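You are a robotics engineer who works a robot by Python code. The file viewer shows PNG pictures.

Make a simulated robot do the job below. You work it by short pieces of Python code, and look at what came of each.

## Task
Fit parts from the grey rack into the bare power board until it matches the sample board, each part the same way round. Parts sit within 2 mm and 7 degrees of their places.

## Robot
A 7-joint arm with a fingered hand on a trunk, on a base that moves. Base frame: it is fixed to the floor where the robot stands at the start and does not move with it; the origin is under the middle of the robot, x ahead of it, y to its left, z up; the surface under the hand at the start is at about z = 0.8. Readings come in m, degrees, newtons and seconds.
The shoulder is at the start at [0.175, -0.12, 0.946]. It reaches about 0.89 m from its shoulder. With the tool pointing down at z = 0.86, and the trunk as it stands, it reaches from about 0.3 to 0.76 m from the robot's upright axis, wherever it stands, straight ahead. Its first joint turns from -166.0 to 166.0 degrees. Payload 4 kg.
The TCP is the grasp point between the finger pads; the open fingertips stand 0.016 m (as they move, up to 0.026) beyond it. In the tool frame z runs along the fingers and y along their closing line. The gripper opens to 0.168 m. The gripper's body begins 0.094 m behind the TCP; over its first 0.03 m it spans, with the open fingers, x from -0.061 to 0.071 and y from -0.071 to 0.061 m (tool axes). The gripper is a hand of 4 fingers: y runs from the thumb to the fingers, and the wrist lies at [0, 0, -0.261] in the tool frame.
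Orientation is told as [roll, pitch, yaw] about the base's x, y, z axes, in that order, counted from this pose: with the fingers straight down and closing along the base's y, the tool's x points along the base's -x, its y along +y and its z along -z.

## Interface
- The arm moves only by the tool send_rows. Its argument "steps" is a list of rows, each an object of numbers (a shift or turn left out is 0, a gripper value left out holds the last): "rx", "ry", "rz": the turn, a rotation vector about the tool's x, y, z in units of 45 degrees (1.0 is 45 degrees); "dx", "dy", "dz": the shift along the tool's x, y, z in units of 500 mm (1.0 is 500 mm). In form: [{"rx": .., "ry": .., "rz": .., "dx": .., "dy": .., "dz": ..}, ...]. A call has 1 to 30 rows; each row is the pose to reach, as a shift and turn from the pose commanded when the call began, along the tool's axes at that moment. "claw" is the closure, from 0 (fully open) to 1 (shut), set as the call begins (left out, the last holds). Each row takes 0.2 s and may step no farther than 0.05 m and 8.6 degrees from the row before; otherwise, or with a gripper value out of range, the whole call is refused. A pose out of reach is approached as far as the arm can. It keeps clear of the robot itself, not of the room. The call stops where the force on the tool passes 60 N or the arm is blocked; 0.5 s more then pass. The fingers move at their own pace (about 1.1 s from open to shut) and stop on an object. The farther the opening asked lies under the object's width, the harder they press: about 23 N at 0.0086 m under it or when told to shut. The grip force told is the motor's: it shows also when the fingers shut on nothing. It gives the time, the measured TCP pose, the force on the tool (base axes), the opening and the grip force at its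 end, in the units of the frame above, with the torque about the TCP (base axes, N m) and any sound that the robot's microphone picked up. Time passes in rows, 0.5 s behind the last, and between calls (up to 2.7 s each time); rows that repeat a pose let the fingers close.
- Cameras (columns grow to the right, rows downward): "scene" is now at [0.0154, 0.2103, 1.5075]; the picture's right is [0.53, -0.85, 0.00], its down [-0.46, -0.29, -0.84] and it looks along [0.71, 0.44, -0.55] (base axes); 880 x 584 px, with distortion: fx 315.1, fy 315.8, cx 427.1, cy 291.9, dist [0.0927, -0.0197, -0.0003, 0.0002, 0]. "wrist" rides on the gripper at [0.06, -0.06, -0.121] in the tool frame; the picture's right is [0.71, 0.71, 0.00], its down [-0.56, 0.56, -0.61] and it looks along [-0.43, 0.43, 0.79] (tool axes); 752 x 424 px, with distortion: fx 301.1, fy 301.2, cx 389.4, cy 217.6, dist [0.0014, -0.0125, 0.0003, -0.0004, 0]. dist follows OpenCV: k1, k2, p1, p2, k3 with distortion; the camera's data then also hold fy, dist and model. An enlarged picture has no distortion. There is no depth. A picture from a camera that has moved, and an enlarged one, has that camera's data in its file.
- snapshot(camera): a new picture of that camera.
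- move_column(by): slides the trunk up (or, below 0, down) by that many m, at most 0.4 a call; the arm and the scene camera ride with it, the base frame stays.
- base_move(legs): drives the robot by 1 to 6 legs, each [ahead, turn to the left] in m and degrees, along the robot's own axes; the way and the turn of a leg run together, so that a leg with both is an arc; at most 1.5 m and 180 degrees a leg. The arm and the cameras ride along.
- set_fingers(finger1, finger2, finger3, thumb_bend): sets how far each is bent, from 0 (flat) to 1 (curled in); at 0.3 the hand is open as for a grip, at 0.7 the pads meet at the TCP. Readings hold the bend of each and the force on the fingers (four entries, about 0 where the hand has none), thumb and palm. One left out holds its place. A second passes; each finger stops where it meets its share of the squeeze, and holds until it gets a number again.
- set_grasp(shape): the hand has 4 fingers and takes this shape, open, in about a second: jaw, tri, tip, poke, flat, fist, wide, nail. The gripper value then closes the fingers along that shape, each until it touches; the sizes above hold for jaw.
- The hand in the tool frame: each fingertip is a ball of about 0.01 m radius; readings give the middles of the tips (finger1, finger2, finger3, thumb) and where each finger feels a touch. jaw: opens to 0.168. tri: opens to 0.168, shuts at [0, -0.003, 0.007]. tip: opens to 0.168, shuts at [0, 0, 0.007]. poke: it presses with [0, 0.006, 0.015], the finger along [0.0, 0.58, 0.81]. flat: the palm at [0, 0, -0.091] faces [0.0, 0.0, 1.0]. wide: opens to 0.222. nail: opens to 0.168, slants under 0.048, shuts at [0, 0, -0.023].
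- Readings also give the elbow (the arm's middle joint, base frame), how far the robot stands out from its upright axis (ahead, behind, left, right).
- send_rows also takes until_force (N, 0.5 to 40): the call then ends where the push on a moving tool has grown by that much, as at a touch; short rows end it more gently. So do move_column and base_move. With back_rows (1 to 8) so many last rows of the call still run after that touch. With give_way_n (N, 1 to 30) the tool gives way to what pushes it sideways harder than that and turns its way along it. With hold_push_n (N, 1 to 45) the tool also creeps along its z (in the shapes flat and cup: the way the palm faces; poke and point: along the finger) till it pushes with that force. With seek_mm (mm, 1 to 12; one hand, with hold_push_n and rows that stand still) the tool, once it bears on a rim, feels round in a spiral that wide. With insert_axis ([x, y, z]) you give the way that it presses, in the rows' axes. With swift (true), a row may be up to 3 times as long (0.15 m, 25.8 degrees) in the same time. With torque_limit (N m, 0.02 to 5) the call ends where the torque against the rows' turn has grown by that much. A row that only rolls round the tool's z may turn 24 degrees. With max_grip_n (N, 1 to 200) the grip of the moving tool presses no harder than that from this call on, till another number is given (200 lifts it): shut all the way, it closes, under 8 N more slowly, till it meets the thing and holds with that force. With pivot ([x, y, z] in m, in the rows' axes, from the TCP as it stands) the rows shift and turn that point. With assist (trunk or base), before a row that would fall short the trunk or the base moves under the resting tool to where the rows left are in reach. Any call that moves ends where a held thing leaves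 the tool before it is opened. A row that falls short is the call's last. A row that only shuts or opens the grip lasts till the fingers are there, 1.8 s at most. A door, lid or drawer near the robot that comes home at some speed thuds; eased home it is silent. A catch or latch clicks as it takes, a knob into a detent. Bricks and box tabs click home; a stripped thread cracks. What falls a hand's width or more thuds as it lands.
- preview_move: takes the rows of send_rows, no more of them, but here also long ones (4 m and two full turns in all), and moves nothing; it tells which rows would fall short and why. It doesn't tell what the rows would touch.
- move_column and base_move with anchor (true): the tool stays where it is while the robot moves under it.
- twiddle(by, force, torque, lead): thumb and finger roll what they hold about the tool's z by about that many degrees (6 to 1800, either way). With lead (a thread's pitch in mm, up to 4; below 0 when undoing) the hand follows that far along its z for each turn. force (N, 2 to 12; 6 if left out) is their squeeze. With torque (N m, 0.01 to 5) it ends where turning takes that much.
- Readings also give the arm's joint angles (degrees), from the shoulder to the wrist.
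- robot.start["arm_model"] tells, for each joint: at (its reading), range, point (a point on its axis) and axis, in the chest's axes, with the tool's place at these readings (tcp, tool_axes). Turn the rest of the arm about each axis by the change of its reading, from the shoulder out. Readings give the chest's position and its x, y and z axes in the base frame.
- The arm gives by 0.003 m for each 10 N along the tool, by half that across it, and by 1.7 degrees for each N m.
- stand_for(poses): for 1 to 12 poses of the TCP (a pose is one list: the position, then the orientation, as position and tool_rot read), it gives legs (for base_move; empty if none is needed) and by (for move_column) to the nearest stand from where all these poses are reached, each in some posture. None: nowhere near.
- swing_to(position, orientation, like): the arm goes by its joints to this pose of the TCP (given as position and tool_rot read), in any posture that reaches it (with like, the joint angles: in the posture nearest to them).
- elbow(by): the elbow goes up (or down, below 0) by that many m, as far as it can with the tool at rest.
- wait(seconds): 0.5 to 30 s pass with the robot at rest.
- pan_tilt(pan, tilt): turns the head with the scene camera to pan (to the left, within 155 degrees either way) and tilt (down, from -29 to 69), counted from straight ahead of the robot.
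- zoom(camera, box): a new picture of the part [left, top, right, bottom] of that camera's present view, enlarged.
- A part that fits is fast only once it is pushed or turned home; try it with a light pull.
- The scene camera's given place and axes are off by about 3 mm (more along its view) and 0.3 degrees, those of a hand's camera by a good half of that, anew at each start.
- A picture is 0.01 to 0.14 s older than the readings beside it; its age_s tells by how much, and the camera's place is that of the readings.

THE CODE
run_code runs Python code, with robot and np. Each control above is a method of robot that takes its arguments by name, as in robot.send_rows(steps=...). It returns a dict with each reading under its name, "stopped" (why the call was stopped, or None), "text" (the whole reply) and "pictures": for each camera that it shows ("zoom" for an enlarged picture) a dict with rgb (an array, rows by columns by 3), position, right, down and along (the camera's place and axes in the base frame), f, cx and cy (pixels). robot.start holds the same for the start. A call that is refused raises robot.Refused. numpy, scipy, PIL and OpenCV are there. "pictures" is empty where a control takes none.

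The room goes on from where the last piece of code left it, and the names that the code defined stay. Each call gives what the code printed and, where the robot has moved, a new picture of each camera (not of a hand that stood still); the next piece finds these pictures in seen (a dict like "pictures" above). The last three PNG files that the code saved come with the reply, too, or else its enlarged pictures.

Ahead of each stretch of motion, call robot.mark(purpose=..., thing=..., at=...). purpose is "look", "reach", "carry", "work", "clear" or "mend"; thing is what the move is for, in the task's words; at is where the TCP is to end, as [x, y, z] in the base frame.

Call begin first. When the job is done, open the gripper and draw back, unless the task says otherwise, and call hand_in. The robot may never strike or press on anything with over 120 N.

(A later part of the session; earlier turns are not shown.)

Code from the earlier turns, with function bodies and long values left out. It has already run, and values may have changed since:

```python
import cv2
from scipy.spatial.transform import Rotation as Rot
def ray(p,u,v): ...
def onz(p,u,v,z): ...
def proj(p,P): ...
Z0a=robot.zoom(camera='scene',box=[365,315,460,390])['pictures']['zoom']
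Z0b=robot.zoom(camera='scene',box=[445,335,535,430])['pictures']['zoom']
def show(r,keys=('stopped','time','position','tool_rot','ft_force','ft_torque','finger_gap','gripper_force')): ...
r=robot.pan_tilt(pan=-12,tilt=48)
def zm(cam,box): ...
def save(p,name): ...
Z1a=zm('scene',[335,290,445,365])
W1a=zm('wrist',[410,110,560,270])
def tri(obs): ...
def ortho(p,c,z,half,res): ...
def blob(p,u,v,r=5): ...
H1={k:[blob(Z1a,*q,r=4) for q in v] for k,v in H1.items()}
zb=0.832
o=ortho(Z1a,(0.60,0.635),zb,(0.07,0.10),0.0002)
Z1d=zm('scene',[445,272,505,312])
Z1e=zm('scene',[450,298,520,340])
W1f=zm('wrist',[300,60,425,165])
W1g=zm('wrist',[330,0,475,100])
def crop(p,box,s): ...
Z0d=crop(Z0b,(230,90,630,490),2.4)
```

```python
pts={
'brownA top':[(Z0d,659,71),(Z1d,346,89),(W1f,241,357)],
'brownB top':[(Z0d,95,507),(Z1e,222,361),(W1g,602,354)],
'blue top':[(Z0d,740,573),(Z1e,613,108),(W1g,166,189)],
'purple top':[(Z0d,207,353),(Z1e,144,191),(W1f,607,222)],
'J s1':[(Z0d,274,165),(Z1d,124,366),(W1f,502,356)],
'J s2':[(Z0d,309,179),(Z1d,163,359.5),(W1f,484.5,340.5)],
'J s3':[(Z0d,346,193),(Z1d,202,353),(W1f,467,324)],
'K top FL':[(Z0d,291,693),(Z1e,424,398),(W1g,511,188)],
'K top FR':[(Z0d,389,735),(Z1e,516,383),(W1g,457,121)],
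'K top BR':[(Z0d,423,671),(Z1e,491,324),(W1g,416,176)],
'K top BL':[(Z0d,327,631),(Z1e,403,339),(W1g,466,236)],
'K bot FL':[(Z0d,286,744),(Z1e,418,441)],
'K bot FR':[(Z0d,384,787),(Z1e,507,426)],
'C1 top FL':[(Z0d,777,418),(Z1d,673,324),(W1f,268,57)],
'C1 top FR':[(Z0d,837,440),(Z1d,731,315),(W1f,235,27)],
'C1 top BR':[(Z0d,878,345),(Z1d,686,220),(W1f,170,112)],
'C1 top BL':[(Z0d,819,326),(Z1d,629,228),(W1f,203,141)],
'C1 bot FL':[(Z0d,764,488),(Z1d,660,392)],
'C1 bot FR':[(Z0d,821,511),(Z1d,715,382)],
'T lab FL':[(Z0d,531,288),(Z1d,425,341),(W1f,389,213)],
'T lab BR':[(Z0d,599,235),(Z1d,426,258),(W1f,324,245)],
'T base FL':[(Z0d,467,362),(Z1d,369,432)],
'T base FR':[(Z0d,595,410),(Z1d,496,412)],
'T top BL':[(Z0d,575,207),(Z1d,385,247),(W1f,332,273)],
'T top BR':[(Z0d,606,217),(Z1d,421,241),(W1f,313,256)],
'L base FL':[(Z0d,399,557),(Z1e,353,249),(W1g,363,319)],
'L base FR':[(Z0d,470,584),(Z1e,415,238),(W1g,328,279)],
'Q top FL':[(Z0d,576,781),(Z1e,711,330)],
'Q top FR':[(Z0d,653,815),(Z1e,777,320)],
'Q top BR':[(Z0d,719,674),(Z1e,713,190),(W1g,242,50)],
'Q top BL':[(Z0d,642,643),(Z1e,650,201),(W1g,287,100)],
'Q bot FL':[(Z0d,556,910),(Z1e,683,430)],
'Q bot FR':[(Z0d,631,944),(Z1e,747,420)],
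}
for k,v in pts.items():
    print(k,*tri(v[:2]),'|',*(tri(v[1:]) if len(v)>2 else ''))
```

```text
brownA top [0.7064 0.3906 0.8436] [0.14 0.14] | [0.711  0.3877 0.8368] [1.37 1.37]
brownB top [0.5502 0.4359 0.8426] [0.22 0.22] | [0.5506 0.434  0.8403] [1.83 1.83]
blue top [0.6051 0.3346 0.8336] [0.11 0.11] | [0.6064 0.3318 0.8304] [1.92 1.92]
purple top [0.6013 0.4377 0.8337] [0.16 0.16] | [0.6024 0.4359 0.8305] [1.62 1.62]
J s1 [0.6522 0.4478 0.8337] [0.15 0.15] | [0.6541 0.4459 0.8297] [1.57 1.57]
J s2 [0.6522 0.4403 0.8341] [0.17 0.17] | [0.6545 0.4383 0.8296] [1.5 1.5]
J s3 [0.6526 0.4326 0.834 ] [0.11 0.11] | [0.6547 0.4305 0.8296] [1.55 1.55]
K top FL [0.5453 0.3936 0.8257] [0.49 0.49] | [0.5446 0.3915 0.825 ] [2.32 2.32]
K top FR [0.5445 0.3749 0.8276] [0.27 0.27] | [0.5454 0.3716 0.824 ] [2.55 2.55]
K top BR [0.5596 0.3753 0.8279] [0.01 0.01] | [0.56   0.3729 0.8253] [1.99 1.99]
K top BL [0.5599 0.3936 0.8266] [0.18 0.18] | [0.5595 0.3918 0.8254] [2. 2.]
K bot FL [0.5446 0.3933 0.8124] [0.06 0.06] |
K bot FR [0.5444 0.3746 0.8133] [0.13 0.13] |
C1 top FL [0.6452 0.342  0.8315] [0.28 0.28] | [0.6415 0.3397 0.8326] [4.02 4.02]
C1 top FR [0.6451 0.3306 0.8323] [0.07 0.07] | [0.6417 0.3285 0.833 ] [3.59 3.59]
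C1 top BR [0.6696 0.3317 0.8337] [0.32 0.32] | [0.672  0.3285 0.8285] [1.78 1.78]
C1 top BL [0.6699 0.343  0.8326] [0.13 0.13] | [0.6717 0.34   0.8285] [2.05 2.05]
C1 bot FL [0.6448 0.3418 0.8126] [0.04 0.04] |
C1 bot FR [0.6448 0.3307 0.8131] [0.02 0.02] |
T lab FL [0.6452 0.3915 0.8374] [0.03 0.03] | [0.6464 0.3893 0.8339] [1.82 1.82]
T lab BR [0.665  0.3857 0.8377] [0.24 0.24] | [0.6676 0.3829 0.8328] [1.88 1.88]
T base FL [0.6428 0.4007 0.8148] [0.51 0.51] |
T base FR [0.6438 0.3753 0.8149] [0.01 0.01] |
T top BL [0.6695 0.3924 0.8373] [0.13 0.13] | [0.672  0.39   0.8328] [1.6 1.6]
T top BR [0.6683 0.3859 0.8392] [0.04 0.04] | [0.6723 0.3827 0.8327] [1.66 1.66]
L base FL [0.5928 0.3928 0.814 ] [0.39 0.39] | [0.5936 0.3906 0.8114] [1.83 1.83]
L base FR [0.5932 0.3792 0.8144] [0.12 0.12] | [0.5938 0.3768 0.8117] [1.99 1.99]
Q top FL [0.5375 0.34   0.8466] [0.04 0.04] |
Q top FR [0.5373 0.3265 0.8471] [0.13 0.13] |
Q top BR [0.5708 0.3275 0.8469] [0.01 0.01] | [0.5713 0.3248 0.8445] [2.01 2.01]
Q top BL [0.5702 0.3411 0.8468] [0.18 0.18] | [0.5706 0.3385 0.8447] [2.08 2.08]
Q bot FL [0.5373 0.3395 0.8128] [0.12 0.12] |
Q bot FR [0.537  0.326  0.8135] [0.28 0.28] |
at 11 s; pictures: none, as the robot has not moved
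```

```python
R0=np.diag([-1.,1,-1])
def Rof(rpy): return Rot.from_euler('xyz',rpy,degrees=True).as_matrix()@R0
last=r
def cur(): return np.array(last['position']),np.array(last['tool_rot'])
def mkrows(P,Y,p0=None,r0=None,tilt=(0,0)):
    if p0 is None: p0,r0=cur()
    Rc=Rof(r0);rows=[]
    for i,(p,y) in enumerate(zip(P,Y)):
        d=Rc.T@(np.array(p)-p0)/0.5
        Rt=Rof([tilt[0],tilt[1],y]) if np.ndim(y)==0 else Rof(y)
        rv=Rot.from_matrix(Rc.T@Rt).as_rotvec(degrees=True)/45
        rows.append(dict(dx=d[0],dy=d[1],dz=d[2],rx=rv[0],ry=rv[1],rz=rv[2]))
    return [{k:float(v) for k,v in q.items()} for q in rows]
robot.mark(purpose='reach',thing='relay K1',at=[0.552,0.383,0.832])
last=robot.set_grasp(shape='tip');print(last['text'])
pv=robot.preview_move(steps=mkrows([(0.552,0.383,0.83),(0.56,0.47,0.92),(0.574,0.57,0.90),(0.574,0.57,0.85)],[0,-88,-177,-177]));print(pv['text'])
```

```text
time: 11.9
position: [0.6023, 0.3826, 1.0627]
tool_rot: [0.0, 0.0, 1.6]
ft_force: [-0.6, -0.7, 0.7]
ft_torque: [0.02, -0.02, -0.01]
finger_gap: 0.1678
gripper_force: 0.1
shape: tip
bend: [0.08, 0.3, 0.08, 0.3]
finger forces: [0.1, 0.1, 0.1, 0.0, 0.0, 0.1]
fingertips: [[0.1207, -0.0008, -0.0105], [0.0002, 0.0933, 0.0064], [-0.1215, 0.0001, -0.0098], [-0.0002, -0.0925, 0.0074]]
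joint angles: [46.0, -45.2, 1.6, 88.4, -14.2, 90.0, -76.5]
elbow: [0.3198, 0.3615, 1.2877]
trunk travel left (down, up): [-0.51, 0.08]
robot x, y, heading: [0.0982, 0.4717, 1.6]
stands out: [0.637, 0.255, 0.267, 0.267]
chest position: [0.0962, 0.4727, 1.0265]
chest axes: [[0.9996, 0.0277, 0.0], [-0.0277, 0.9996, 0.0], [0.0, 0.0, 1.0]]
head pan, tilt: [-12.1, 48.1]
every row is in reach
fingertips at the last pose, as now bent (base frame): [[0.695, 0.576, 0.86], [0.579, 0.477, 0.843], [0.453, 0.563, 0.86], [0.569, 0.662, 0.843]]
at 12 s; pictures: scene, wrist
```

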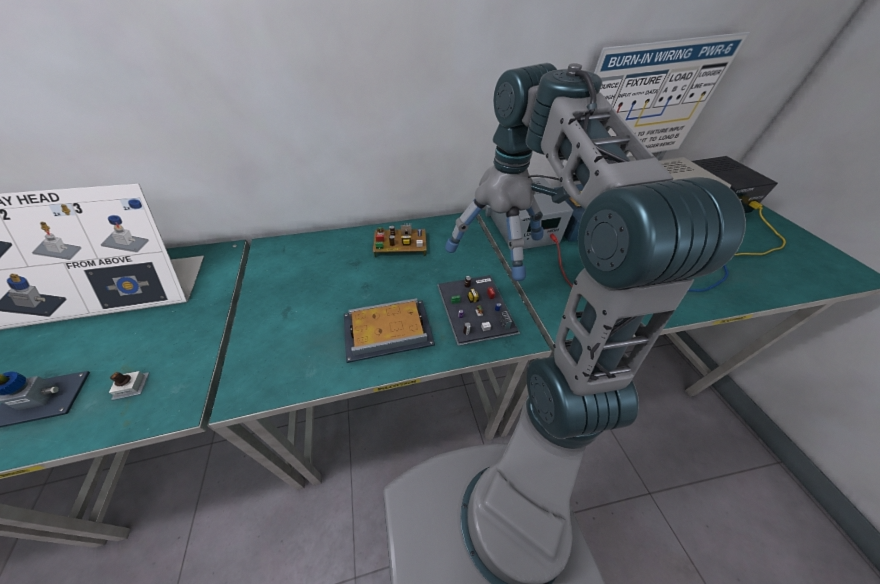

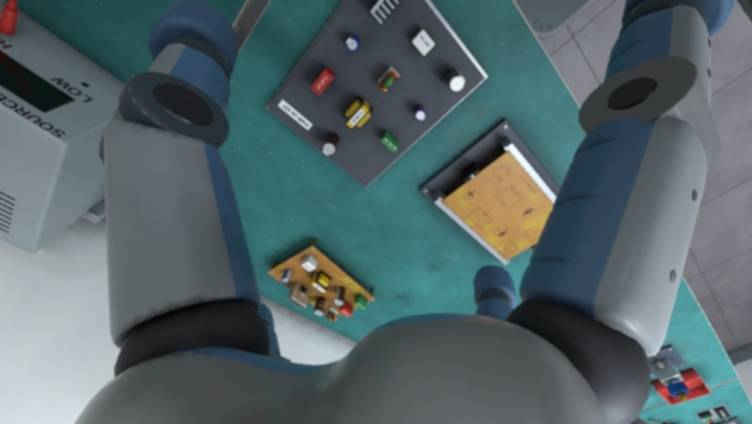

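```python
from scipy.interpolate import PchipInterpolator
def Rt(yaw,tau=0): return Rot.from_euler('z',yaw,degrees=True).as_matrix()@R0@Rot.from_euler('y',tau,degrees=True).as_matrix()
def rows_to(Ps,Rs):
    p0,r0=cur();Rc=Rof(r0);rows=[]
    for p,R in zip(Ps,Rs):
        d=Rc.T@(np.array(p)-p0)/0.5
        rv=Rot.from_matrix(Rc.T@R).as_rotvec(degrees=True)/45
        rows.append(dict(dx=float(d[0]),dy=float(d[1]),dz=float(d[2]),rx=float(rv[0]),ry=float(rv[1]),rz=float(rv[2])))
    return rows
state=dict(yaw=1.6,tau=0.)
def plan(wps):
    """wps: (x,y,z,yaw,tau,n rows to get there); smooth monotone spline from the present pose"""
    p0,r0=cur()
    K=[np.r_[p0,state['yaw'],state['tau']]]+[np.array(w[:5],float) for w in wps]
    T=np.r_[0,np.cumsum([w[5] for w in wps])]
    f=PchipInterpolator(np.r_[-1.0,T,T[-1]+1.0],np.array([K[0]]+K+[K[-1]]))
    return f(np.arange(1,T[-1]+1))
def check(Q):
    p0,_=cur();A=np.vstack([np.r_[p0,state['yaw'],state['tau']],Q]);d=np.diff(A,axis=0)
    return np.linalg.norm(d[:,:3],axis=1).max(),np.linalg.norm(d[:,3:],axis=1).max(),len(Q)
log=[]
def run(Q,**kw):
    global last
    rows=rows_to(Q[:,:3],[Rt(*q[3:5]) for q in Q])
    r=robot.send_rows(steps=rows,**kw);last=r;log.append(r)
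    state['yaw'],state['tau']=Q[-1,3:5]
    show(r);print('tips',r['fingertips'][1],r['fingertips'][3],'j',r['joint angles'], 'sound' in r['text'] and r['text'])
    return r
def tcp_for(pin,yaw,tau,zt=0.0104): return np.array(pin)-Rt(yaw,tau)[:,2]*zt
W2=seen['wrist'];W2a=zm('wrist',[425,130,555,275]);W2b=zm('wrist',[260,230,390,330])
p=tcp_for((0.553,0.383,0.860),-1.5,-7)
Q=plan([(*p,-1.5,-7,9)]);print(check(Q))
r=run(Q,claw=0.82)
```

```text
(np.float64(0.03301571232405549), np.float64(1.2707019684478504), 9)
{'stopped': None, 'time': 14.1, 'position': [0.5501, 0.3826, 0.8694], 'tool_rot': [-0.1, -6.8, -1.5], 'ft_force': [-0.1, -0.2, -0.1], 'ft_torque': [-0.03, 0.0, 0.0], 'finger_gap': 0.0327, 'gripper_force': 4.4}
tips [-0.0003, 0.0286, 0.0077] [0.0003, -0.0265, 0.0064] j [62.9, -72.7, 2.7, 127.8, 2.1, 42.9, -78.7] False
at 14 s; pictures: scene, wrist, 027_zoom.png, 028_zoom.png
```

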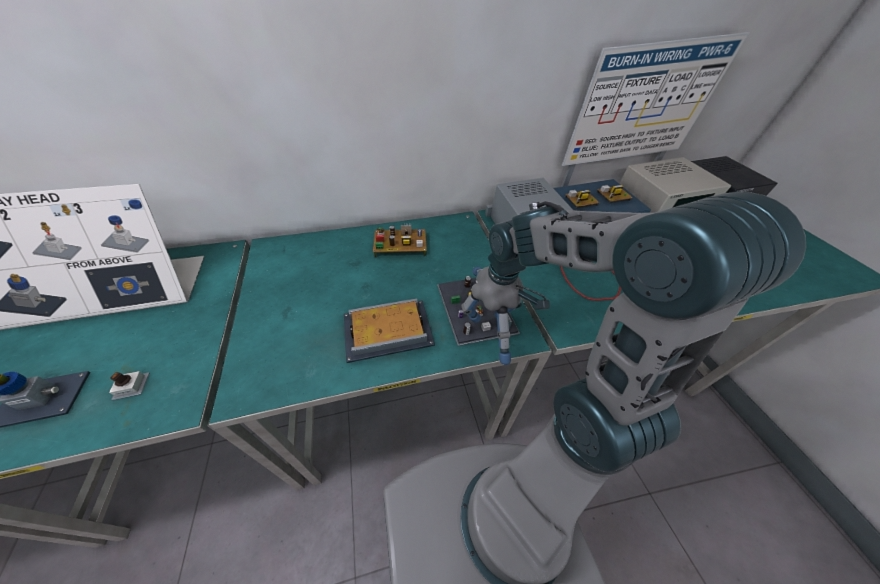

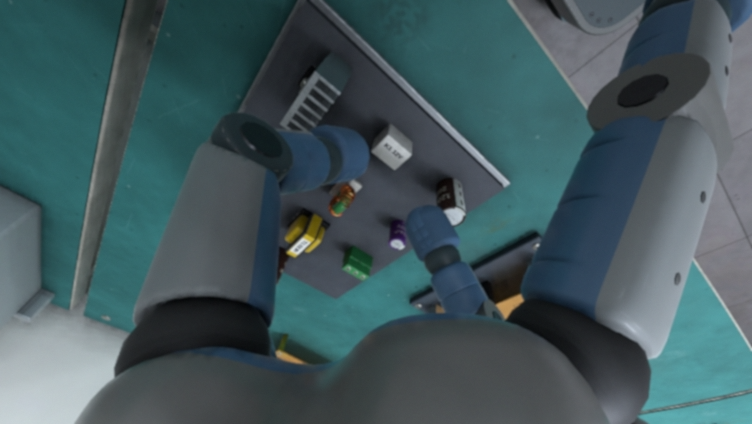

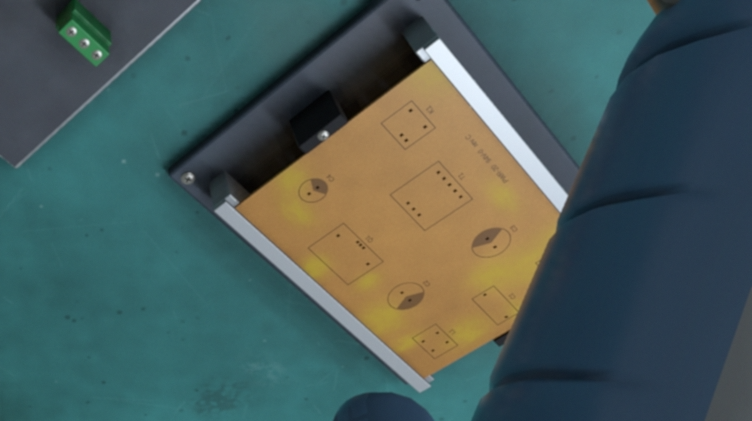

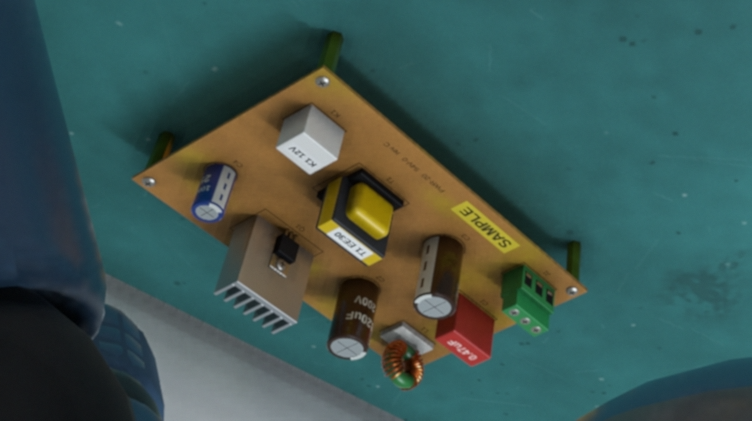

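```python
print(last['text'])
W3=seen['wrist'];print({k:v for k,v in W3.items() if k!='rgb'})
W3a=zm('wrist',[300,110,490,250]);W3b=zm('wrist',[330,115,455,185]);W3c=zm('wrist',[275,170,475,290])
print({k:v for k,v in W3a.items() if k!='rgb'})
```

```text
time: 14.1
position: [0.5501, 0.3826, 0.8694]
tool_rot: [-0.1, -6.8, -1.5]
ft_force: [-0.1, -0.2, -0.1]
ft_torque: [-0.03, 0.0, 0.0]
finger_gap: 0.0327
gripper_force: 4.4
shape: tip
bend: [0.05, 0.61, 0.05, 0.63]
finger forces: [0.0, 0.1, 0.1, 0.0, 0.1, 0.0]
fingertips: [[0.1242, -0.0007, -0.0133], [-0.0003, 0.0286, 0.0077], [-0.124, -0.0001, -0.0129], [0.0003, -0.0265, 0.0064]]
joint angles: [62.9, -72.7, 2.7, 127.8, 2.1, 42.9, -78.7]
elbow: [0.2846, 0.3419, 1.2891]
joints allow a turn about the tool's z of: [260.0, -90.0]
trunk travel left (down, up): [-0.51, 0.08]
robot x, y, heading: [0.0982, 0.4717, 1.6]
stands out: [0.587, 0.255, 0.267, 0.267]
chest position: [0.0968, 0.4722, 1.0269]
chest axes: [[0.9996, 0.0277, 0.0002], [-0.0277, 0.9996, 0.0001], [-0.0002, -0.0001, 1.0]]
head pan, tilt: [-12.1, 48.1]
{'position': array([0.4741, 0.3253, 0.9822]), 'right': array([-0.6855,  0.7232, -0.0841]), 'down': array([0.4951, 0.5475, 0.6746]), 'along': array([ 0.5339,  0.4207, -0.7334]), 'f': 301.1, 'cx': 389.4, 'cy': 217.6, 'fy': 301.2, 'dist': array([ 0.0014, -0.0125,  0.0003, -0.0004,  0.    ]), 'model': 'radial', 'age_s': 0.022}
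{'position': array([0.4741, 0.3253, 0.9822]), 'right': array([-0.6855,  0.7232, -0.0841]), 'down': array([0.4951, 0.5475, 0.6746]), 'along': array([ 0.5339,  0.4207, -0.7334]), 'f': 904.2, 'cx': 358.9, 'cy': 323.3, 'age_s': 0.022}
at 14 s; pictures: 031_zoom.png, 032_zoom.png, 033_zoom.png
```

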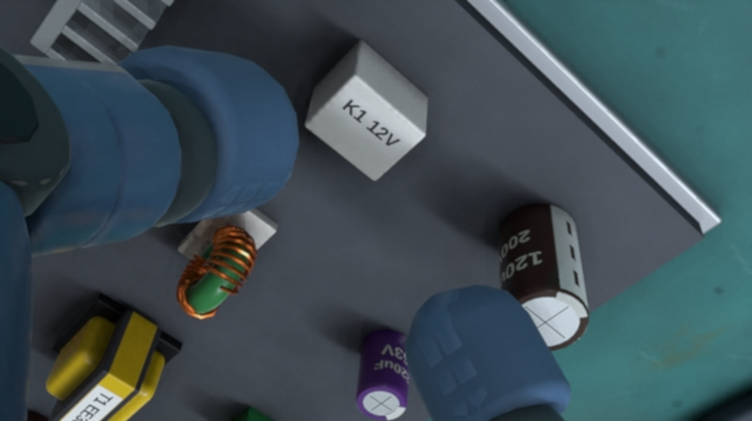

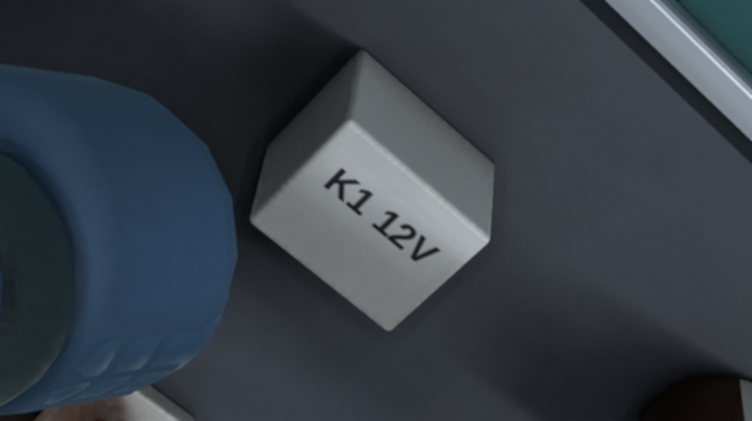

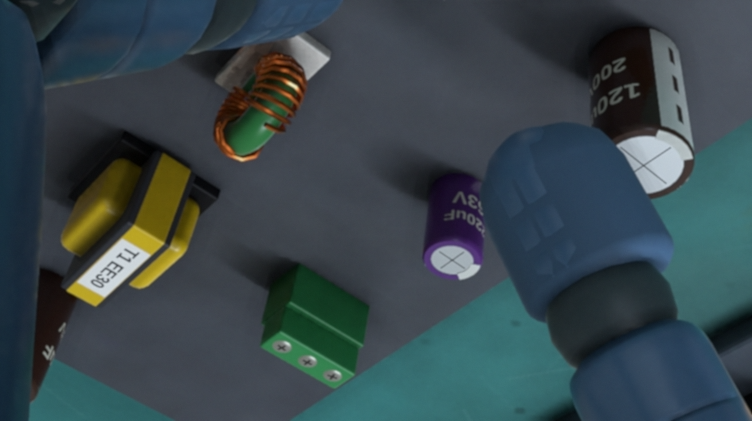

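```python
from scipy.optimize import least_squares
def iswrist(p): return p['position'][2]<1.35
def corr(p,x):
    A=np.array([p['right'],p['down'],p['along']],float).T
    u,_,vt=np.linalg.svd(A);A=u@vt
    A2=A@Rot.from_rotvec(x[3:6]).as_matrix()
    q=dict(p);q['position']=np.array(p['position'])+A@x[:3];q['right'],q['down'],q['along']=A2.T
    return q
feat={k:list(v) for k,v in pts.items() if k.endswith('top') or k.startswith('J s') or k.startswith('T lab')}
feat['brownB top'].append((W3c,644,165));feat['purple top'].append((W3c,453,260))
feat['J s1'].append((W3c,333,375.5));feat['J s2'].append((W3c,307.5,361));feat['J s3'].append((W3c,282,346.5))
feat['T lab FL'].append((W3c,144,251))
hw={'K1':[(402,135),(406,140),(423,126),(410,111)],'C4':[(309,193),(318,187)],'Q1':[(368,264),(338,235)],'C2':[(410,300),(402,292)],'C3':[(495,246),(486,239)]}
hz={'K1':[(522,342),(532,346),(510,358),(537,371)],'C4':[(604,270),(598,279)],'Q1':[(486,213),(542,236)],'C2':[(408,185),(423,191)],'C3':[(338,259),(355,265)]}
hw['K1']=[(406,140),(402,135),(423,126),(410,111)]
for k in hw:
    for i in range(len(hw[k])):
        if k=='K1' and i<2: continue
        feat[f'h{k}{i}']=[(Z1a,*H1[k][i]),(W2a,*blob(W2a,*hw[k][i],r=3)),(Z0a,*blob(Z0a,*hz[k][i],r=4))]
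def bundle(feat,verbose=True,sp=0.0003,sr=np.radians(0.03)):
    names=list(feat);X0=np.array([tri(feat[k])[0] for k in names])
    key=lambda p:tuple(np.round(np.r_[p['position'],p['along']],4))
    views=sorted({key(o[0]) for k in names for o in feat[k]});vi={v:i for i,v in enumerate(views)}
    ob=[]
    for j,k in enumerate(names):
        for p,u,v in feat[k]:
            A=np.array([p['right'],p['down'],p['along']],float).T;uu,_,vt=np.linalg.svd(A);A=uu@vt
            d=A.T@ray(p,u,v)
            ob.append((j,vi[key(p)],iswrist(p),np.array(p['position']),A,d[:2]/d[2],p['f']/(0.5 if k[0]=='h' else 1.0)))
    J=np.array([o[0] for o in ob]);V=np.array([o[1] for o in ob]);Wm=np.array([o[2] for o in ob]);O=np.array([o[3] for o in ob]);A=np.array([o[4] for o in ob]);D=np.array([o[5] for o in ob]);F=np.array([o[6] for o in ob])
    nv=len(views)
    def res(x):
        cw,cs=x[:6],x[6:12];dv=x[12:12+6*nv].reshape(-1,6);X=x[12+6*nv:].reshape(-1,3)
        c=np.where(Wm[:,None],cw,cs)+dv[V]
        Pc=np.einsum('nij,ni->nj',A,X[J]-O)-c[:,:3]
        Pc=Rot.from_rotvec(-c[:,3:]).apply(Pc)
        e=(Pc[:,:2]/Pc[:,2:]-D)*F[:,None]
        return np.r_[e.ravel(),cw[:3]/0.002,cw[3:]/np.radians(.2),cs[:3]/0.003,cs[3:]/np.radians(.3),(dv[:,:3]/sp).ravel(),(dv[:,3:]/sr).ravel()]
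    s=least_squares(res,np.r_[np.zeros(12+6*nv),X0.ravel()],x_scale=1e-3,loss='soft_l1',f_scale=2)
    x=s.x;X=dict(zip(names,x[12+6*nv:].reshape(-1,3)));e=res(x)[:2*len(ob)].reshape(-1,2)
    cov=np.linalg.inv(s.jac.T@s.jac);sd=np.sqrt(np.diag(cov))
    if verbose:
        print('wrist',x[:3]*1e3,np.degrees(x[3:6]),'sd',sd[:3]*1e3,np.degrees(sd[3:6]));print('scene',x[6:9]*1e3,np.degrees(x[9:12]))
        print('rms',np.sqrt((e**2).mean()),'worst',[(names[J[i]],V[i],e[i].round(1)) for i in np.argsort(-np.abs(e).max(1))[:4]])
        print('view shifts mm',(x[12:12+6*nv].reshape(-1,6)[:,:3]*1e3).round(2).tolist())
    return x[:6],x[6:12],X,{v:x[12+6*i:18+6*i] for v,i in vi.items()}
cw,cs,X,dv=bundle(feat)
for k in X: print(k,X[k])
def C(p): return corr(p,cw if iswrist(p) else cs)
def tool2base(r,q): return np.array(r['position'])+Rof(r['tool_rot'])@np.array(q)
im=W3a['rgb'].copy();pc=C(W3a)
for i in (1,3):
    c=tool2base(last,last['fingertips'][i]);uv=proj(pc,c)[0];d=np.linalg.norm(c-pc['position'])
    cv2.circle(im,tuple(int(a) for a in uv),int(0.01*pc['f']/d),(255,255,0),1)
save(im,'a.png')
```

```text
wrist [0.0175 0.2337 3.6216] [0.1289 0.0989 0.0172] sd [1.1779 1.4355 1.8769] [0.1179 0.1266 0.1344]
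scene [-0.8463 -0.2095 -3.7922] [-0.2053  0.1362  0.1029]
rms 0.6222872124503809 worst [('T lab FL', np.int64(2), array([4.4, 1.3])), ('T lab FL', np.int64(3), array([-2.8,  0.2])), ('brownA top', np.int64(1), array([-0.5, -1.4])), ('T lab FL', np.int64(0), array([0.2, 1.3]))]
view shifts mm [[-0.01, -0.01, -0.06], [-0.0, 0.01, 0.03], [-0.13, 0.19, 0.13], [0.12, -0.21, -0.08], [0.01, 0.02, 0.01]]
brownA top [0.7079 0.3878 0.8374]
brownB top [0.5497 0.4341 0.8377]
blue top [0.6052 0.3317 0.828 ]
purple top [0.6013 0.4358 0.8283]
J s1 [0.6528 0.4457 0.828 ]
J s2 [0.6531 0.4381 0.828 ]
J s3 [0.6532 0.4304 0.8281]
T lab FL [0.6457 0.3889 0.8316]
T lab BR [0.6656 0.3829 0.8318]
hK12 [0.5677 0.5754 0.8282]
hK13 [0.5681 0.5634 0.8282]
hC40 [0.6276 0.5696 0.8281]
hC41 [0.6226 0.5694 0.828 ]
hQ10 [0.6305 0.6269 0.8281]
hQ11 [0.6315 0.6009 0.828 ]
hC20 [0.6277 0.6637 0.8282]
hC21 [0.628  0.6562 0.8281]
hC30 [0.5775 0.6618 0.8283]
hC31 [0.5778 0.6543 0.8282]
at 14 s; pictures: a.png
```

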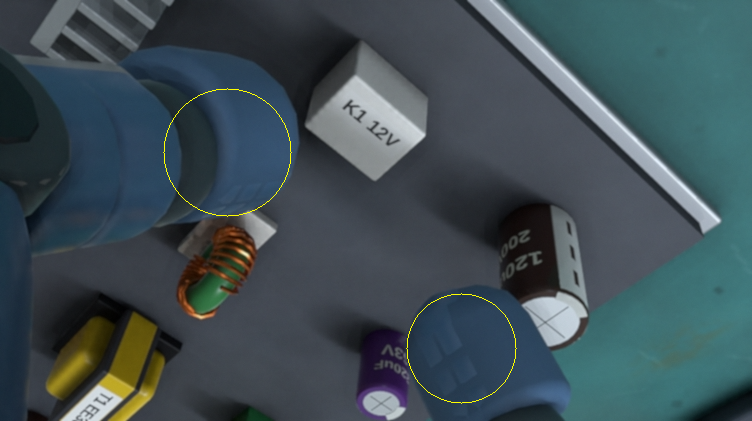

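```python
from scipy.ndimage import map_coordinates, gaussian_filter
def box_edges(c,d,rho,eye,n=9,skip=(),m=0.15):
    """points+tangents of the visible edges of a rounded box (part frame). c centre, d sizes"""
    c=np.array(c,float);h=np.array(d)/2;out=[]
    for ax in range(3):
        a,b=[i for i in range(3) if i!=ax]
        for sa in(-1,1):
            for sb in(-1,1):
                va=sa*(eye[a]-c[a])>h[a];vb=sb*(eye[b]-c[b])>h[b]
                if not(va or vb):continue
                nm=['0']*3;nm[a]='+' if sa>0 else '-';nm[b]='+' if sb>0 else '-';nm=''.join(nm)
                if nm in skip or ('in' in skip and va and vb):continue
                t=np.zeros(3);t[ax]=1;o=np.zeros(3);o[a]=sa;o[b]=sb
                for s in np.linspace(-1+2*m,1-2*m,n):
                    P=c+o*(h-rho)+t*s*h[ax]
                    if va and vb: nn=o/np.sqrt(2);w=.4
                    else:
                        nn=np.cross(t,P-eye);nn/=np.linalg.norm(nn);nn*=np.sign(nn@o);w=1
                    out.append((P+rho*nn,t,w))
    return out
def circ_edges(c,r,n=28,a0=0,a1=360,w=1):
    return [(np.array(c)+r*np.array([np.cos(a),np.sin(a),0]),np.array([-np.sin(a),np.cos(a),0]),w) for a in np.radians(np.linspace(a0,a1,n,endpoint=False))]
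def line_edges(A,B,n=7,w=1):
    A=np.array(A,float);B=np.array(B,float);t=(B-A)/np.linalg.norm(B-A)
    return [(A+(B-A)*s,t,w) for s in np.linspace(.12,.88,n)]
def poseR(q): return Rot.from_euler('z',q['yaw'],degrees=True).as_matrix() if 'rx' not in q else (Rot.from_rotvec([q['rx'],q['ry'],0],degrees=True)*Rot.from_euler('z',q['yaw'],degrees=True)).as_matrix()
def model_px(model,q,p):
    R=poseR(q);o=np.array([q['x'],q['y'],q['z']])
    E=model(q,R.T@(p['position']-o))
    P=np.array([e[0] for e in E])@R.T+o;T=np.array([e[1] for e in E])@R.T
    uv=proj(p,P);t=proj(p,P+T*1e-4)-uv;t/=np.linalg.norm(t,axis=1)[:,None]
    return uv,np.stack([-t[:,1],t[:,0]],1),np.array([e[2] for e in E])
def fit(model,q0,free,views,masks=None,rng=(1.5,0.8,0.45,0.3),draw='a.png',prior={}):
    q=dict(q0);ims=[gaussian_filter(np.sqrt(v['rgb'].astype(float)+4),(1,1,0)) for v in views]
    sc=np.array([1. if k in('yaw','rx','ry') else 1e-3 for k in free])
    for rg in rng:
        obs=[]
        for iv,(p,im) in enumerate(zip(views,ims)):
            uv,n,w=model_px(model,q,p)
            ppm=p['f']/((np.array([q['x'],q['y'],q['z']])-p['position'])@p['along'])/1000
            k=max(2.5,rg*ppm);s=np.arange(-k-1,k+1.01,.25);t=np.stack([n[:,1],-n[:,0]],1);g=0
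            for off in(-2,0,2):
                G=uv[:,None]+n[:,None]*s[None,:,None]+off*t[:,None]
                g=g+np.stack([map_coordinates(im[...,c],[G[...,1],G[...,0]],order=1,mode='nearest') for c in range(3)],-1)/3
            gr=np.linalg.norm(g[:,8:]-g[:,:-8],axis=-1);ss=s[4:-4]
            i=(gr*np.exp(-.5*(ss/(1.2*k))**2)).argmax(1);st=gr[np.arange(len(i)),i]
            ok=(i>0)&(i<len(ss)-1)&(st>0.18)&(uv[:,0]>4)&(uv[:,0]<im.shape[1]-5)&(uv[:,1]>4)&(uv[:,1]<im.shape[0]-5)
            if masks and masks[iv] is not None:
                for poly in masks[iv]: ok&=np.array([cv2.pointPolygonTest(np.array(poly,np.float32),(float(a),float(b)),False)<0 for a,b in uv])
            obs.append((uv+n*ss[i][:,None],n,w*ok*np.minimum(1,st/.6),ppm))
        def res(x):
            qq=dict(q);qq.update({k:q[k]+x[j]*sc[j] for j,k in enumerate(free)});e=[]
            for p,(m,n,w,ppm) in zip(views,obs):
                uv=model_px(model,qq,p)[0]
                e.append(((uv-m)*n).sum(1)*w/max(1,ppm/6) if len(uv)==len(m) else np.full(len(m),5.))
            e.append(np.array([(qq[k]-v[0])/v[1] for k,v in prior.items()]))
            return np.concatenate(e)
        s=least_squares(res,np.zeros(len(free)),loss='cauchy',f_scale=.8,diff_step=None,x_scale=1.)
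        q.update({k:q[k]+s.x[j]*sc[j] for j,k in enumerate(free)})
    tiles=[]
    for p,(m,n,w,ppm) in zip(views,obs):
        uv=model_px(model,q,p)[0];c=(uv.max(0)+uv.min(0))/2;hw=np.ptp(uv,axis=0).max()*.62;S=(520 if len(views)<3 else 400);k=S/2/hw
        M=np.array([[k,0,S/2-k*c[0]],[0,k,S/2-k*c[1]]]);im=cv2.warpAffine(p['rgb'],M,(S,S),flags=cv2.INTER_CUBIC)
        im=(255*(im/255.)**.7).astype(np.uint8)
        for a,ww in zip(uv,w): cv2.circle(im,tuple(np.round((M@np.r_[a,1])*16).astype(int).tolist()),20,(0,255,255) if ww>0 else (255,0,255),-1,cv2.LINE_AA,4)
        tiles.append(im)
    if draw: save(np.hstack(tiles),draw)
    sd=np.sqrt(np.diag(np.linalg.pinv(s.jac.T@s.jac)))*.7
    print({k:(round(float(q[k]/sc[j]),2),round(float(sd[j]),2)) for j,k in enumerate(free)},'med',np.median(np.abs(s.fun[s.fun!=0])).round(2))
    return q
def mbox(q,eye): return box_edges((0,0,q['h']/2),(q['dx'],q['dy'],q['h']),q['rho'],eye)
qK=dict(x=.5518,y=.382,z=.8075,yaw=-1.5,dx=.0155,dy=.019,h=.015,rho=.0005)
qK=fit(mbox,qK,['x','y','z','yaw','dx','dy','h'],[C(W3b),C(W1g),C(Z1e),C(Z0d)])
```

```text
{'x': (551.47, 0.0), 'y': (382.08, 0.0), 'z': (807.12, 0.0), 'yaw': (0.79, 0.0), 'dx': (15.51, 0.0), 'dy': (19.07, 0.0), 'h': (15.3, 0.0)} med 0.4
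at 14 s; pictures: a.png
```

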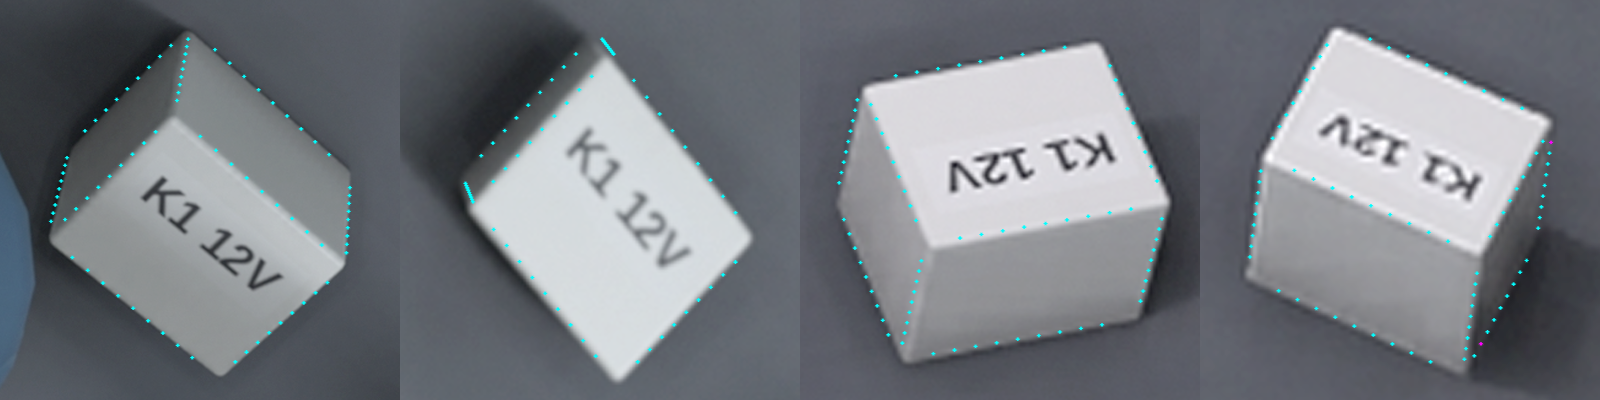

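```python
def model_px(model,q,p,qe=None):
    R=poseR(q);o=np.array([q['x'],q['y'],q['z']])
    if qe is None: qe=q
    eye=poseR(qe).T@(p['position']-np.array([qe['x'],qe['y'],qe['z']]))
    q=dict(q);q['_e']=qe
    E=model(q,eye)
    P=np.array([e[0] for e in E])@R.T+o;T=np.array([e[1] for e in E])@R.T
    uv=proj(p,P);t=proj(p,P+T*1e-4)-uv;t/=np.linalg.norm(t,axis=1)[:,None]
    return uv,np.stack([-t[:,1],t[:,0]],1),np.array([e[2] for e in E])
def box_edges(c,d,rho,eye,n=9,skip=(),m=0.1):
    c=np.array(c,float);h=np.array(d)/2;out=[]
    for ax in range(3):
        a,b=[i for i in range(3) if i!=ax]
        for sa in(-1,1):
            for sb in(-1,1):
                va=sa*(eye[a]-c[a])>h[a];vb=sb*(eye[b]-c[b])>h[b]
                nm=['0']*3;nm[a]='+' if sa>0 else '-';nm[b]='+' if sb>0 else '-';nm=''.join(nm)
                hide=(not(va or vb)) or nm in skip or ('in' in skip and va and vb)
                t=np.zeros(3);t[ax]=1;o=np.zeros(3);o[a]=sa;o[b]=sb
                for s in np.linspace(-1+2*m,1-2*m,n):
                    P=c+o*(h-rho)+t*s*h[ax]
                    if va and vb: nn=o/np.sqrt(2);w=.4
                    else:
                        nn=np.cross(t,P-eye);nn/=np.linalg.norm(nn);nn*=np.sign(nn@o);w=1
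                    out.append((P+rho*nn,t,0 if hide else w))
    return out
def fit(model,q0,free,views,masks=None,rng=(1.5,0.8,0.45,0.3),draw='a.png',prior={},quiet=False):
    q=dict(q0);ims=[gaussian_filter(np.sqrt(v['rgb'].astype(float)+4),(1,1,0)) for v in views]
    sc=np.array([1. if k in('yaw','rx','ry') else 1e-3 for k in free])
    for rg in rng:
        obs=[]
        for iv,(p,im) in enumerate(zip(views,ims)):
            uv,n,w=model_px(model,q,p)
            ppm=p['f']/((np.array([q['x'],q['y'],q['z']])-p['position'])@p['along'])/1000
            k=max(2.5,rg*ppm);s=np.arange(-k-1,k+1.01,.25);t=np.stack([n[:,1],-n[:,0]],1);g=0
            for off in(-2,0,2):
                G=uv[:,None]+n[:,None]*s[None,:,None]+off*t[:,None]
                g=g+np.stack([map_coordinates(im[...,c],[G[...,1],G[...,0]],order=1,mode='nearest') for c in range(3)],-1)/3
            gr=np.linalg.norm(g[:,8:]-g[:,:-8],axis=-1);ss=s[4:-4]
            i=(gr*np.exp(-.5*(ss/(1.2*k))**2)).argmax(1);st=gr[np.arange(len(i)),i]
            ok=(i>0)&(i<len(ss)-1)&(st>0.18)&(uv[:,0]>4)&(uv[:,0]<im.shape[1]-5)&(uv[:,1]>4)&(uv[:,1]<im.shape[0]-5)
            if masks and masks[iv] is not None:
                for poly in masks[iv]: ok&=np.array([cv2.pointPolygonTest(np.array(poly,np.float32),(float(a),float(b)),False)<0 for a,b in uv])
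            obs.append((uv+n*ss[i][:,None],n,w*ok*np.minimum(1,st/.6),ppm,w))
        def res(x):
            qq=dict(q);qq.update({k:q[k]+x[j]*sc[j] for j,k in enumerate(free)});e=[]
            for p,(m,n,w,ppm,_) in zip(views,obs):
                uv=model_px(model,qq,p,q)[0]
                e.append(((uv-m)*n).sum(1)*w/max(1,ppm/6))
            e.append(np.array([(qq[k]-v[0])/v[1] for k,v in prior.items()]))
            return np.concatenate(e)
        x=np.zeros(len(free))
        for it in range(6):
            e=res(x);Jm=np.stack([(res(x+np.eye(len(x))[j]*.01)-e)/.01 for j in range(len(x))],1) if it in(0,3) else Jm
            ww=1/(1+(e/max(.6,rg*2))**2);ww[len(e)-len(prior):]=1
            Hm=Jm.T@(Jm*ww[:,None])+1e-3*np.eye(len(x));x=x-np.linalg.solve(Hm,Jm.T@(ww*e))
        q.update({k:q[k]+x[j]*sc[j] for j,k in enumerate(free)})
    tiles=[]
    for p,(m,n,w,ppm,w0) in zip(views,obs):
        uv=model_px(model,q,p)[0];c=(uv.max(0)+uv.min(0))/2;hw=np.ptp(uv,axis=0).max()*.62;S=(480 if len(views)<3 else 380);k=S/2/hw
        M=np.array([[k,0,S/2-k*c[0]],[0,k,S/2-k*c[1]]]);im=cv2.warpAffine(p['rgb'],M,(S,S),flags=cv2.INTER_CUBIC)
        im=(255*(im/255.)**.7).astype(np.uint8)
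        for a,ww,w1 in zip(uv,w,w0):
            if w1>0: cv2.circle(im,tuple(np.round((M@np.r_[a,1])*16).astype(int).tolist()),20,(0,255,255) if ww>0 else (255,0,255),-1,cv2.LINE_AA,4)
        tiles.append(im)
    if draw: save(np.hstack(tiles),draw)
    sd=np.sqrt(np.diag(np.linalg.pinv(Hm)))*.7
    if not quiet: print({k:(round(float(q[k]/sc[j]),2),round(float(sd[j]),2)) for j,k in enumerate(free)},'med',np.median(np.abs(e[e!=0])).round(2))
    return q
qK=fit(mbox,qK,['x','y','z','yaw','dx','dy','h','rho'],[C(W3b),C(W1g),C(Z1e),C(Z0d)])
qK1=fit(mbox,qK,['x','y','yaw'],[C(W3b)],draw=None)
```

```text
{'x': (551.48, 0.03), 'y': (382.09, 0.02), 'z': (807.14, 0.08), 'yaw': (2.15, 0.14), 'dx': (15.16, 0.09), 'dy': (18.86, 0.07), 'h': (15.17, 0.12), 'rho': (-0.0, 0.14)} med 0.32
{'x': (551.54, 0.03), 'y': (382.17, 0.02), 'yaw': (2.4, 0.22)} med 0.14
at 14 s; pictures: a.png
```

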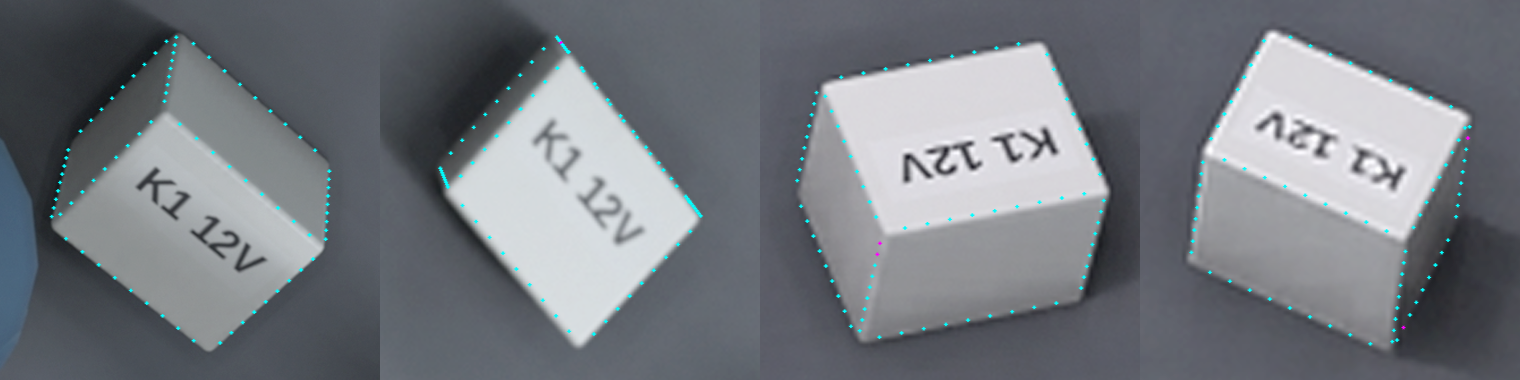

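```python
def totool(r,P): return (np.array(P)-np.array(r['position']))@Rof(r['tool_rot'])
def on_toolx(r,p,u,v,x=0):
    R=Rof(r['tool_rot']);o=totool(r,p['position']);d=ray(p,u,v)@R
    return o+d*(x-o[0])/d[0]
W3d=zm('wrist',[385,195,535,325]);W3e=zm('wrist',[130,90,390,330])
def grid(p,r,ys,zs):
    im=p['rgb'].copy();im=(255*(im/255.)**.7).astype(np.uint8);pc=C(p)
    for y in ys:
        uv=proj(pc,[tool2base(r,(0,y,z)) for z in (zs[0],zs[-1])]).astype(int);cv2.line(im,tuple(uv[0].tolist()),tuple(uv[1].tolist()),(255,255,0),1)
        cv2.putText(im,'y%d'%round(y*1000),tuple(uv[1].tolist()),0,.4,(255,255,0))
    for z in zs:
        uv=proj(pc,[tool2base(r,(0,y,z)) for y in (ys[0],ys[-1])]).astype(int);cv2.line(im,tuple(uv[0].tolist()),tuple(uv[1].tolist()),(255,128,0),1)
        cv2.putText(im,'z%d'%round(z*1000),tuple(uv[0].tolist()),0,.4,(255,128,0))
    return im
save(grid(W3d,last,np.arange(.01,.091,.01),np.arange(-.05,.021,.01)),'a.png')
save(grid(W3e,last,np.arange(-.01,-.091,-.01),np.arange(-.05,.021,.01)),'b.png')
S3a=zm('scene',[445,255,555,365]);save(S3a,'c.png')
```

```text
at 14 s; pictures: a.png, b.png, c.png
```

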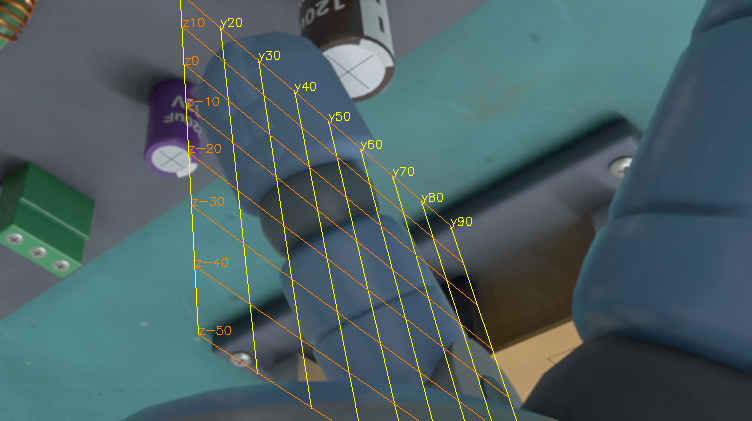

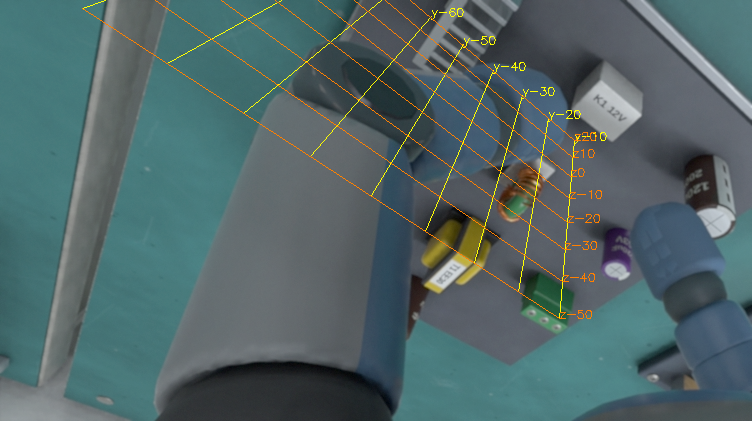

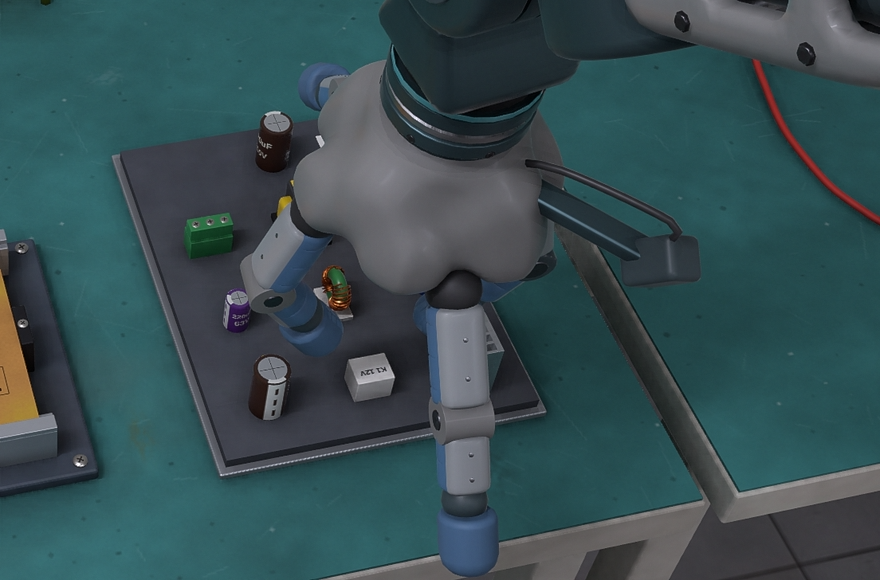

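```python
rW3=last
sil={3:[(W3a,[(133,52),(165,45),(215,51),(255,63),(283,88),(297,120),(298,150),(290,175),(272,198),(235,212),(190,222)])],
     1:[(W3a,[(432,415),(415,380),(405,345),(412,318),(432,296),(465,286),(498,287),(520,302),(545,340),(565,378)]),(S3a,[(280,318),(292,340),(310,353),(325,356),(339,346),(343,330),(332,308)])]}
def sd_tip(Pt,ball,sgn,par):
    al,off,end,R,rho=par;al=np.radians(al)
    a=np.array([0,-sgn*np.sin(al),np.cos(al)]);n=np.array([0,sgn*np.cos(al),np.sin(al)])
    d=Pt-np.array(ball)*1e3-off*n;s=d@a;rr=np.linalg.norm(d-s[...,None]*a,axis=-1)
    q=np.stack([rr-(R-rho),np.maximum(s-(end-rho),-30-s)],-1)
    return np.linalg.norm(np.maximum(q,0),axis=-1)+np.minimum(q.max(-1),0)-rho
def resf(par):
    e=[]
    for i,L in sil.items():
        for p,uvs in L:
            pc=C(p);o=totool(rW3,pc['position'])*1e3;b=np.array(rW3['fingertips'][i]);D=np.linalg.norm(b*1e3-o)
            for u,v in uvs:
                d=ray(pc,u,v)@Rof(rW3['tool_rot']);Pt=o+np.arange(D-35,D+20,.2)[:,None]*d
                e.append(sd_tip(Pt,b,1 if i==1 else -1,par).min()*(1 if iswrist(p) else .5))
    return np.array(e)
s=least_squares(resf,[40,2,10,12.5,8]);print(s.x,s.fun.round(1))
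al,off,end,R,rho=s.x;a=np.radians(al)
print('lowest',(end-rho)*np.cos(a)+(off+R-rho)*np.sin(a)+rho,'innermost',(end-rho)*np.sin(a)+(-off+R-rho)*np.cos(a)+rho,'at z',(end-rho)*np.cos(a)+(off-R+rho)*np.sin(a))
Z1f=zm('scene',[405,328,440,352]);save(Z1f,'a.png')
Z1g=zm('scene',[395,295,435,322]);save(Z1g,'b.png')
save(crop(Z0a,(480,200,780,520),3),'c.png')
```

```text
[28.744   3.4755 10.2389 11.967   7.3508] [-0.1  0.9  0.2 -0.2 -0.1  0.1  0.3  0.4  0.5  0.1 -0.6 -0.6 -0.4 -0.5 -0.1  0.3 -0.3 -0.1  0.   0.6  0.5 -1.6 -0.2 -0.6  0.1  0.2 -0.   0.2]
lowest 13.774336778747474 innermost 9.739841161565526 at z 1.9837069667253115
at 14 s; pictures: a.png, b.png, c.png
```

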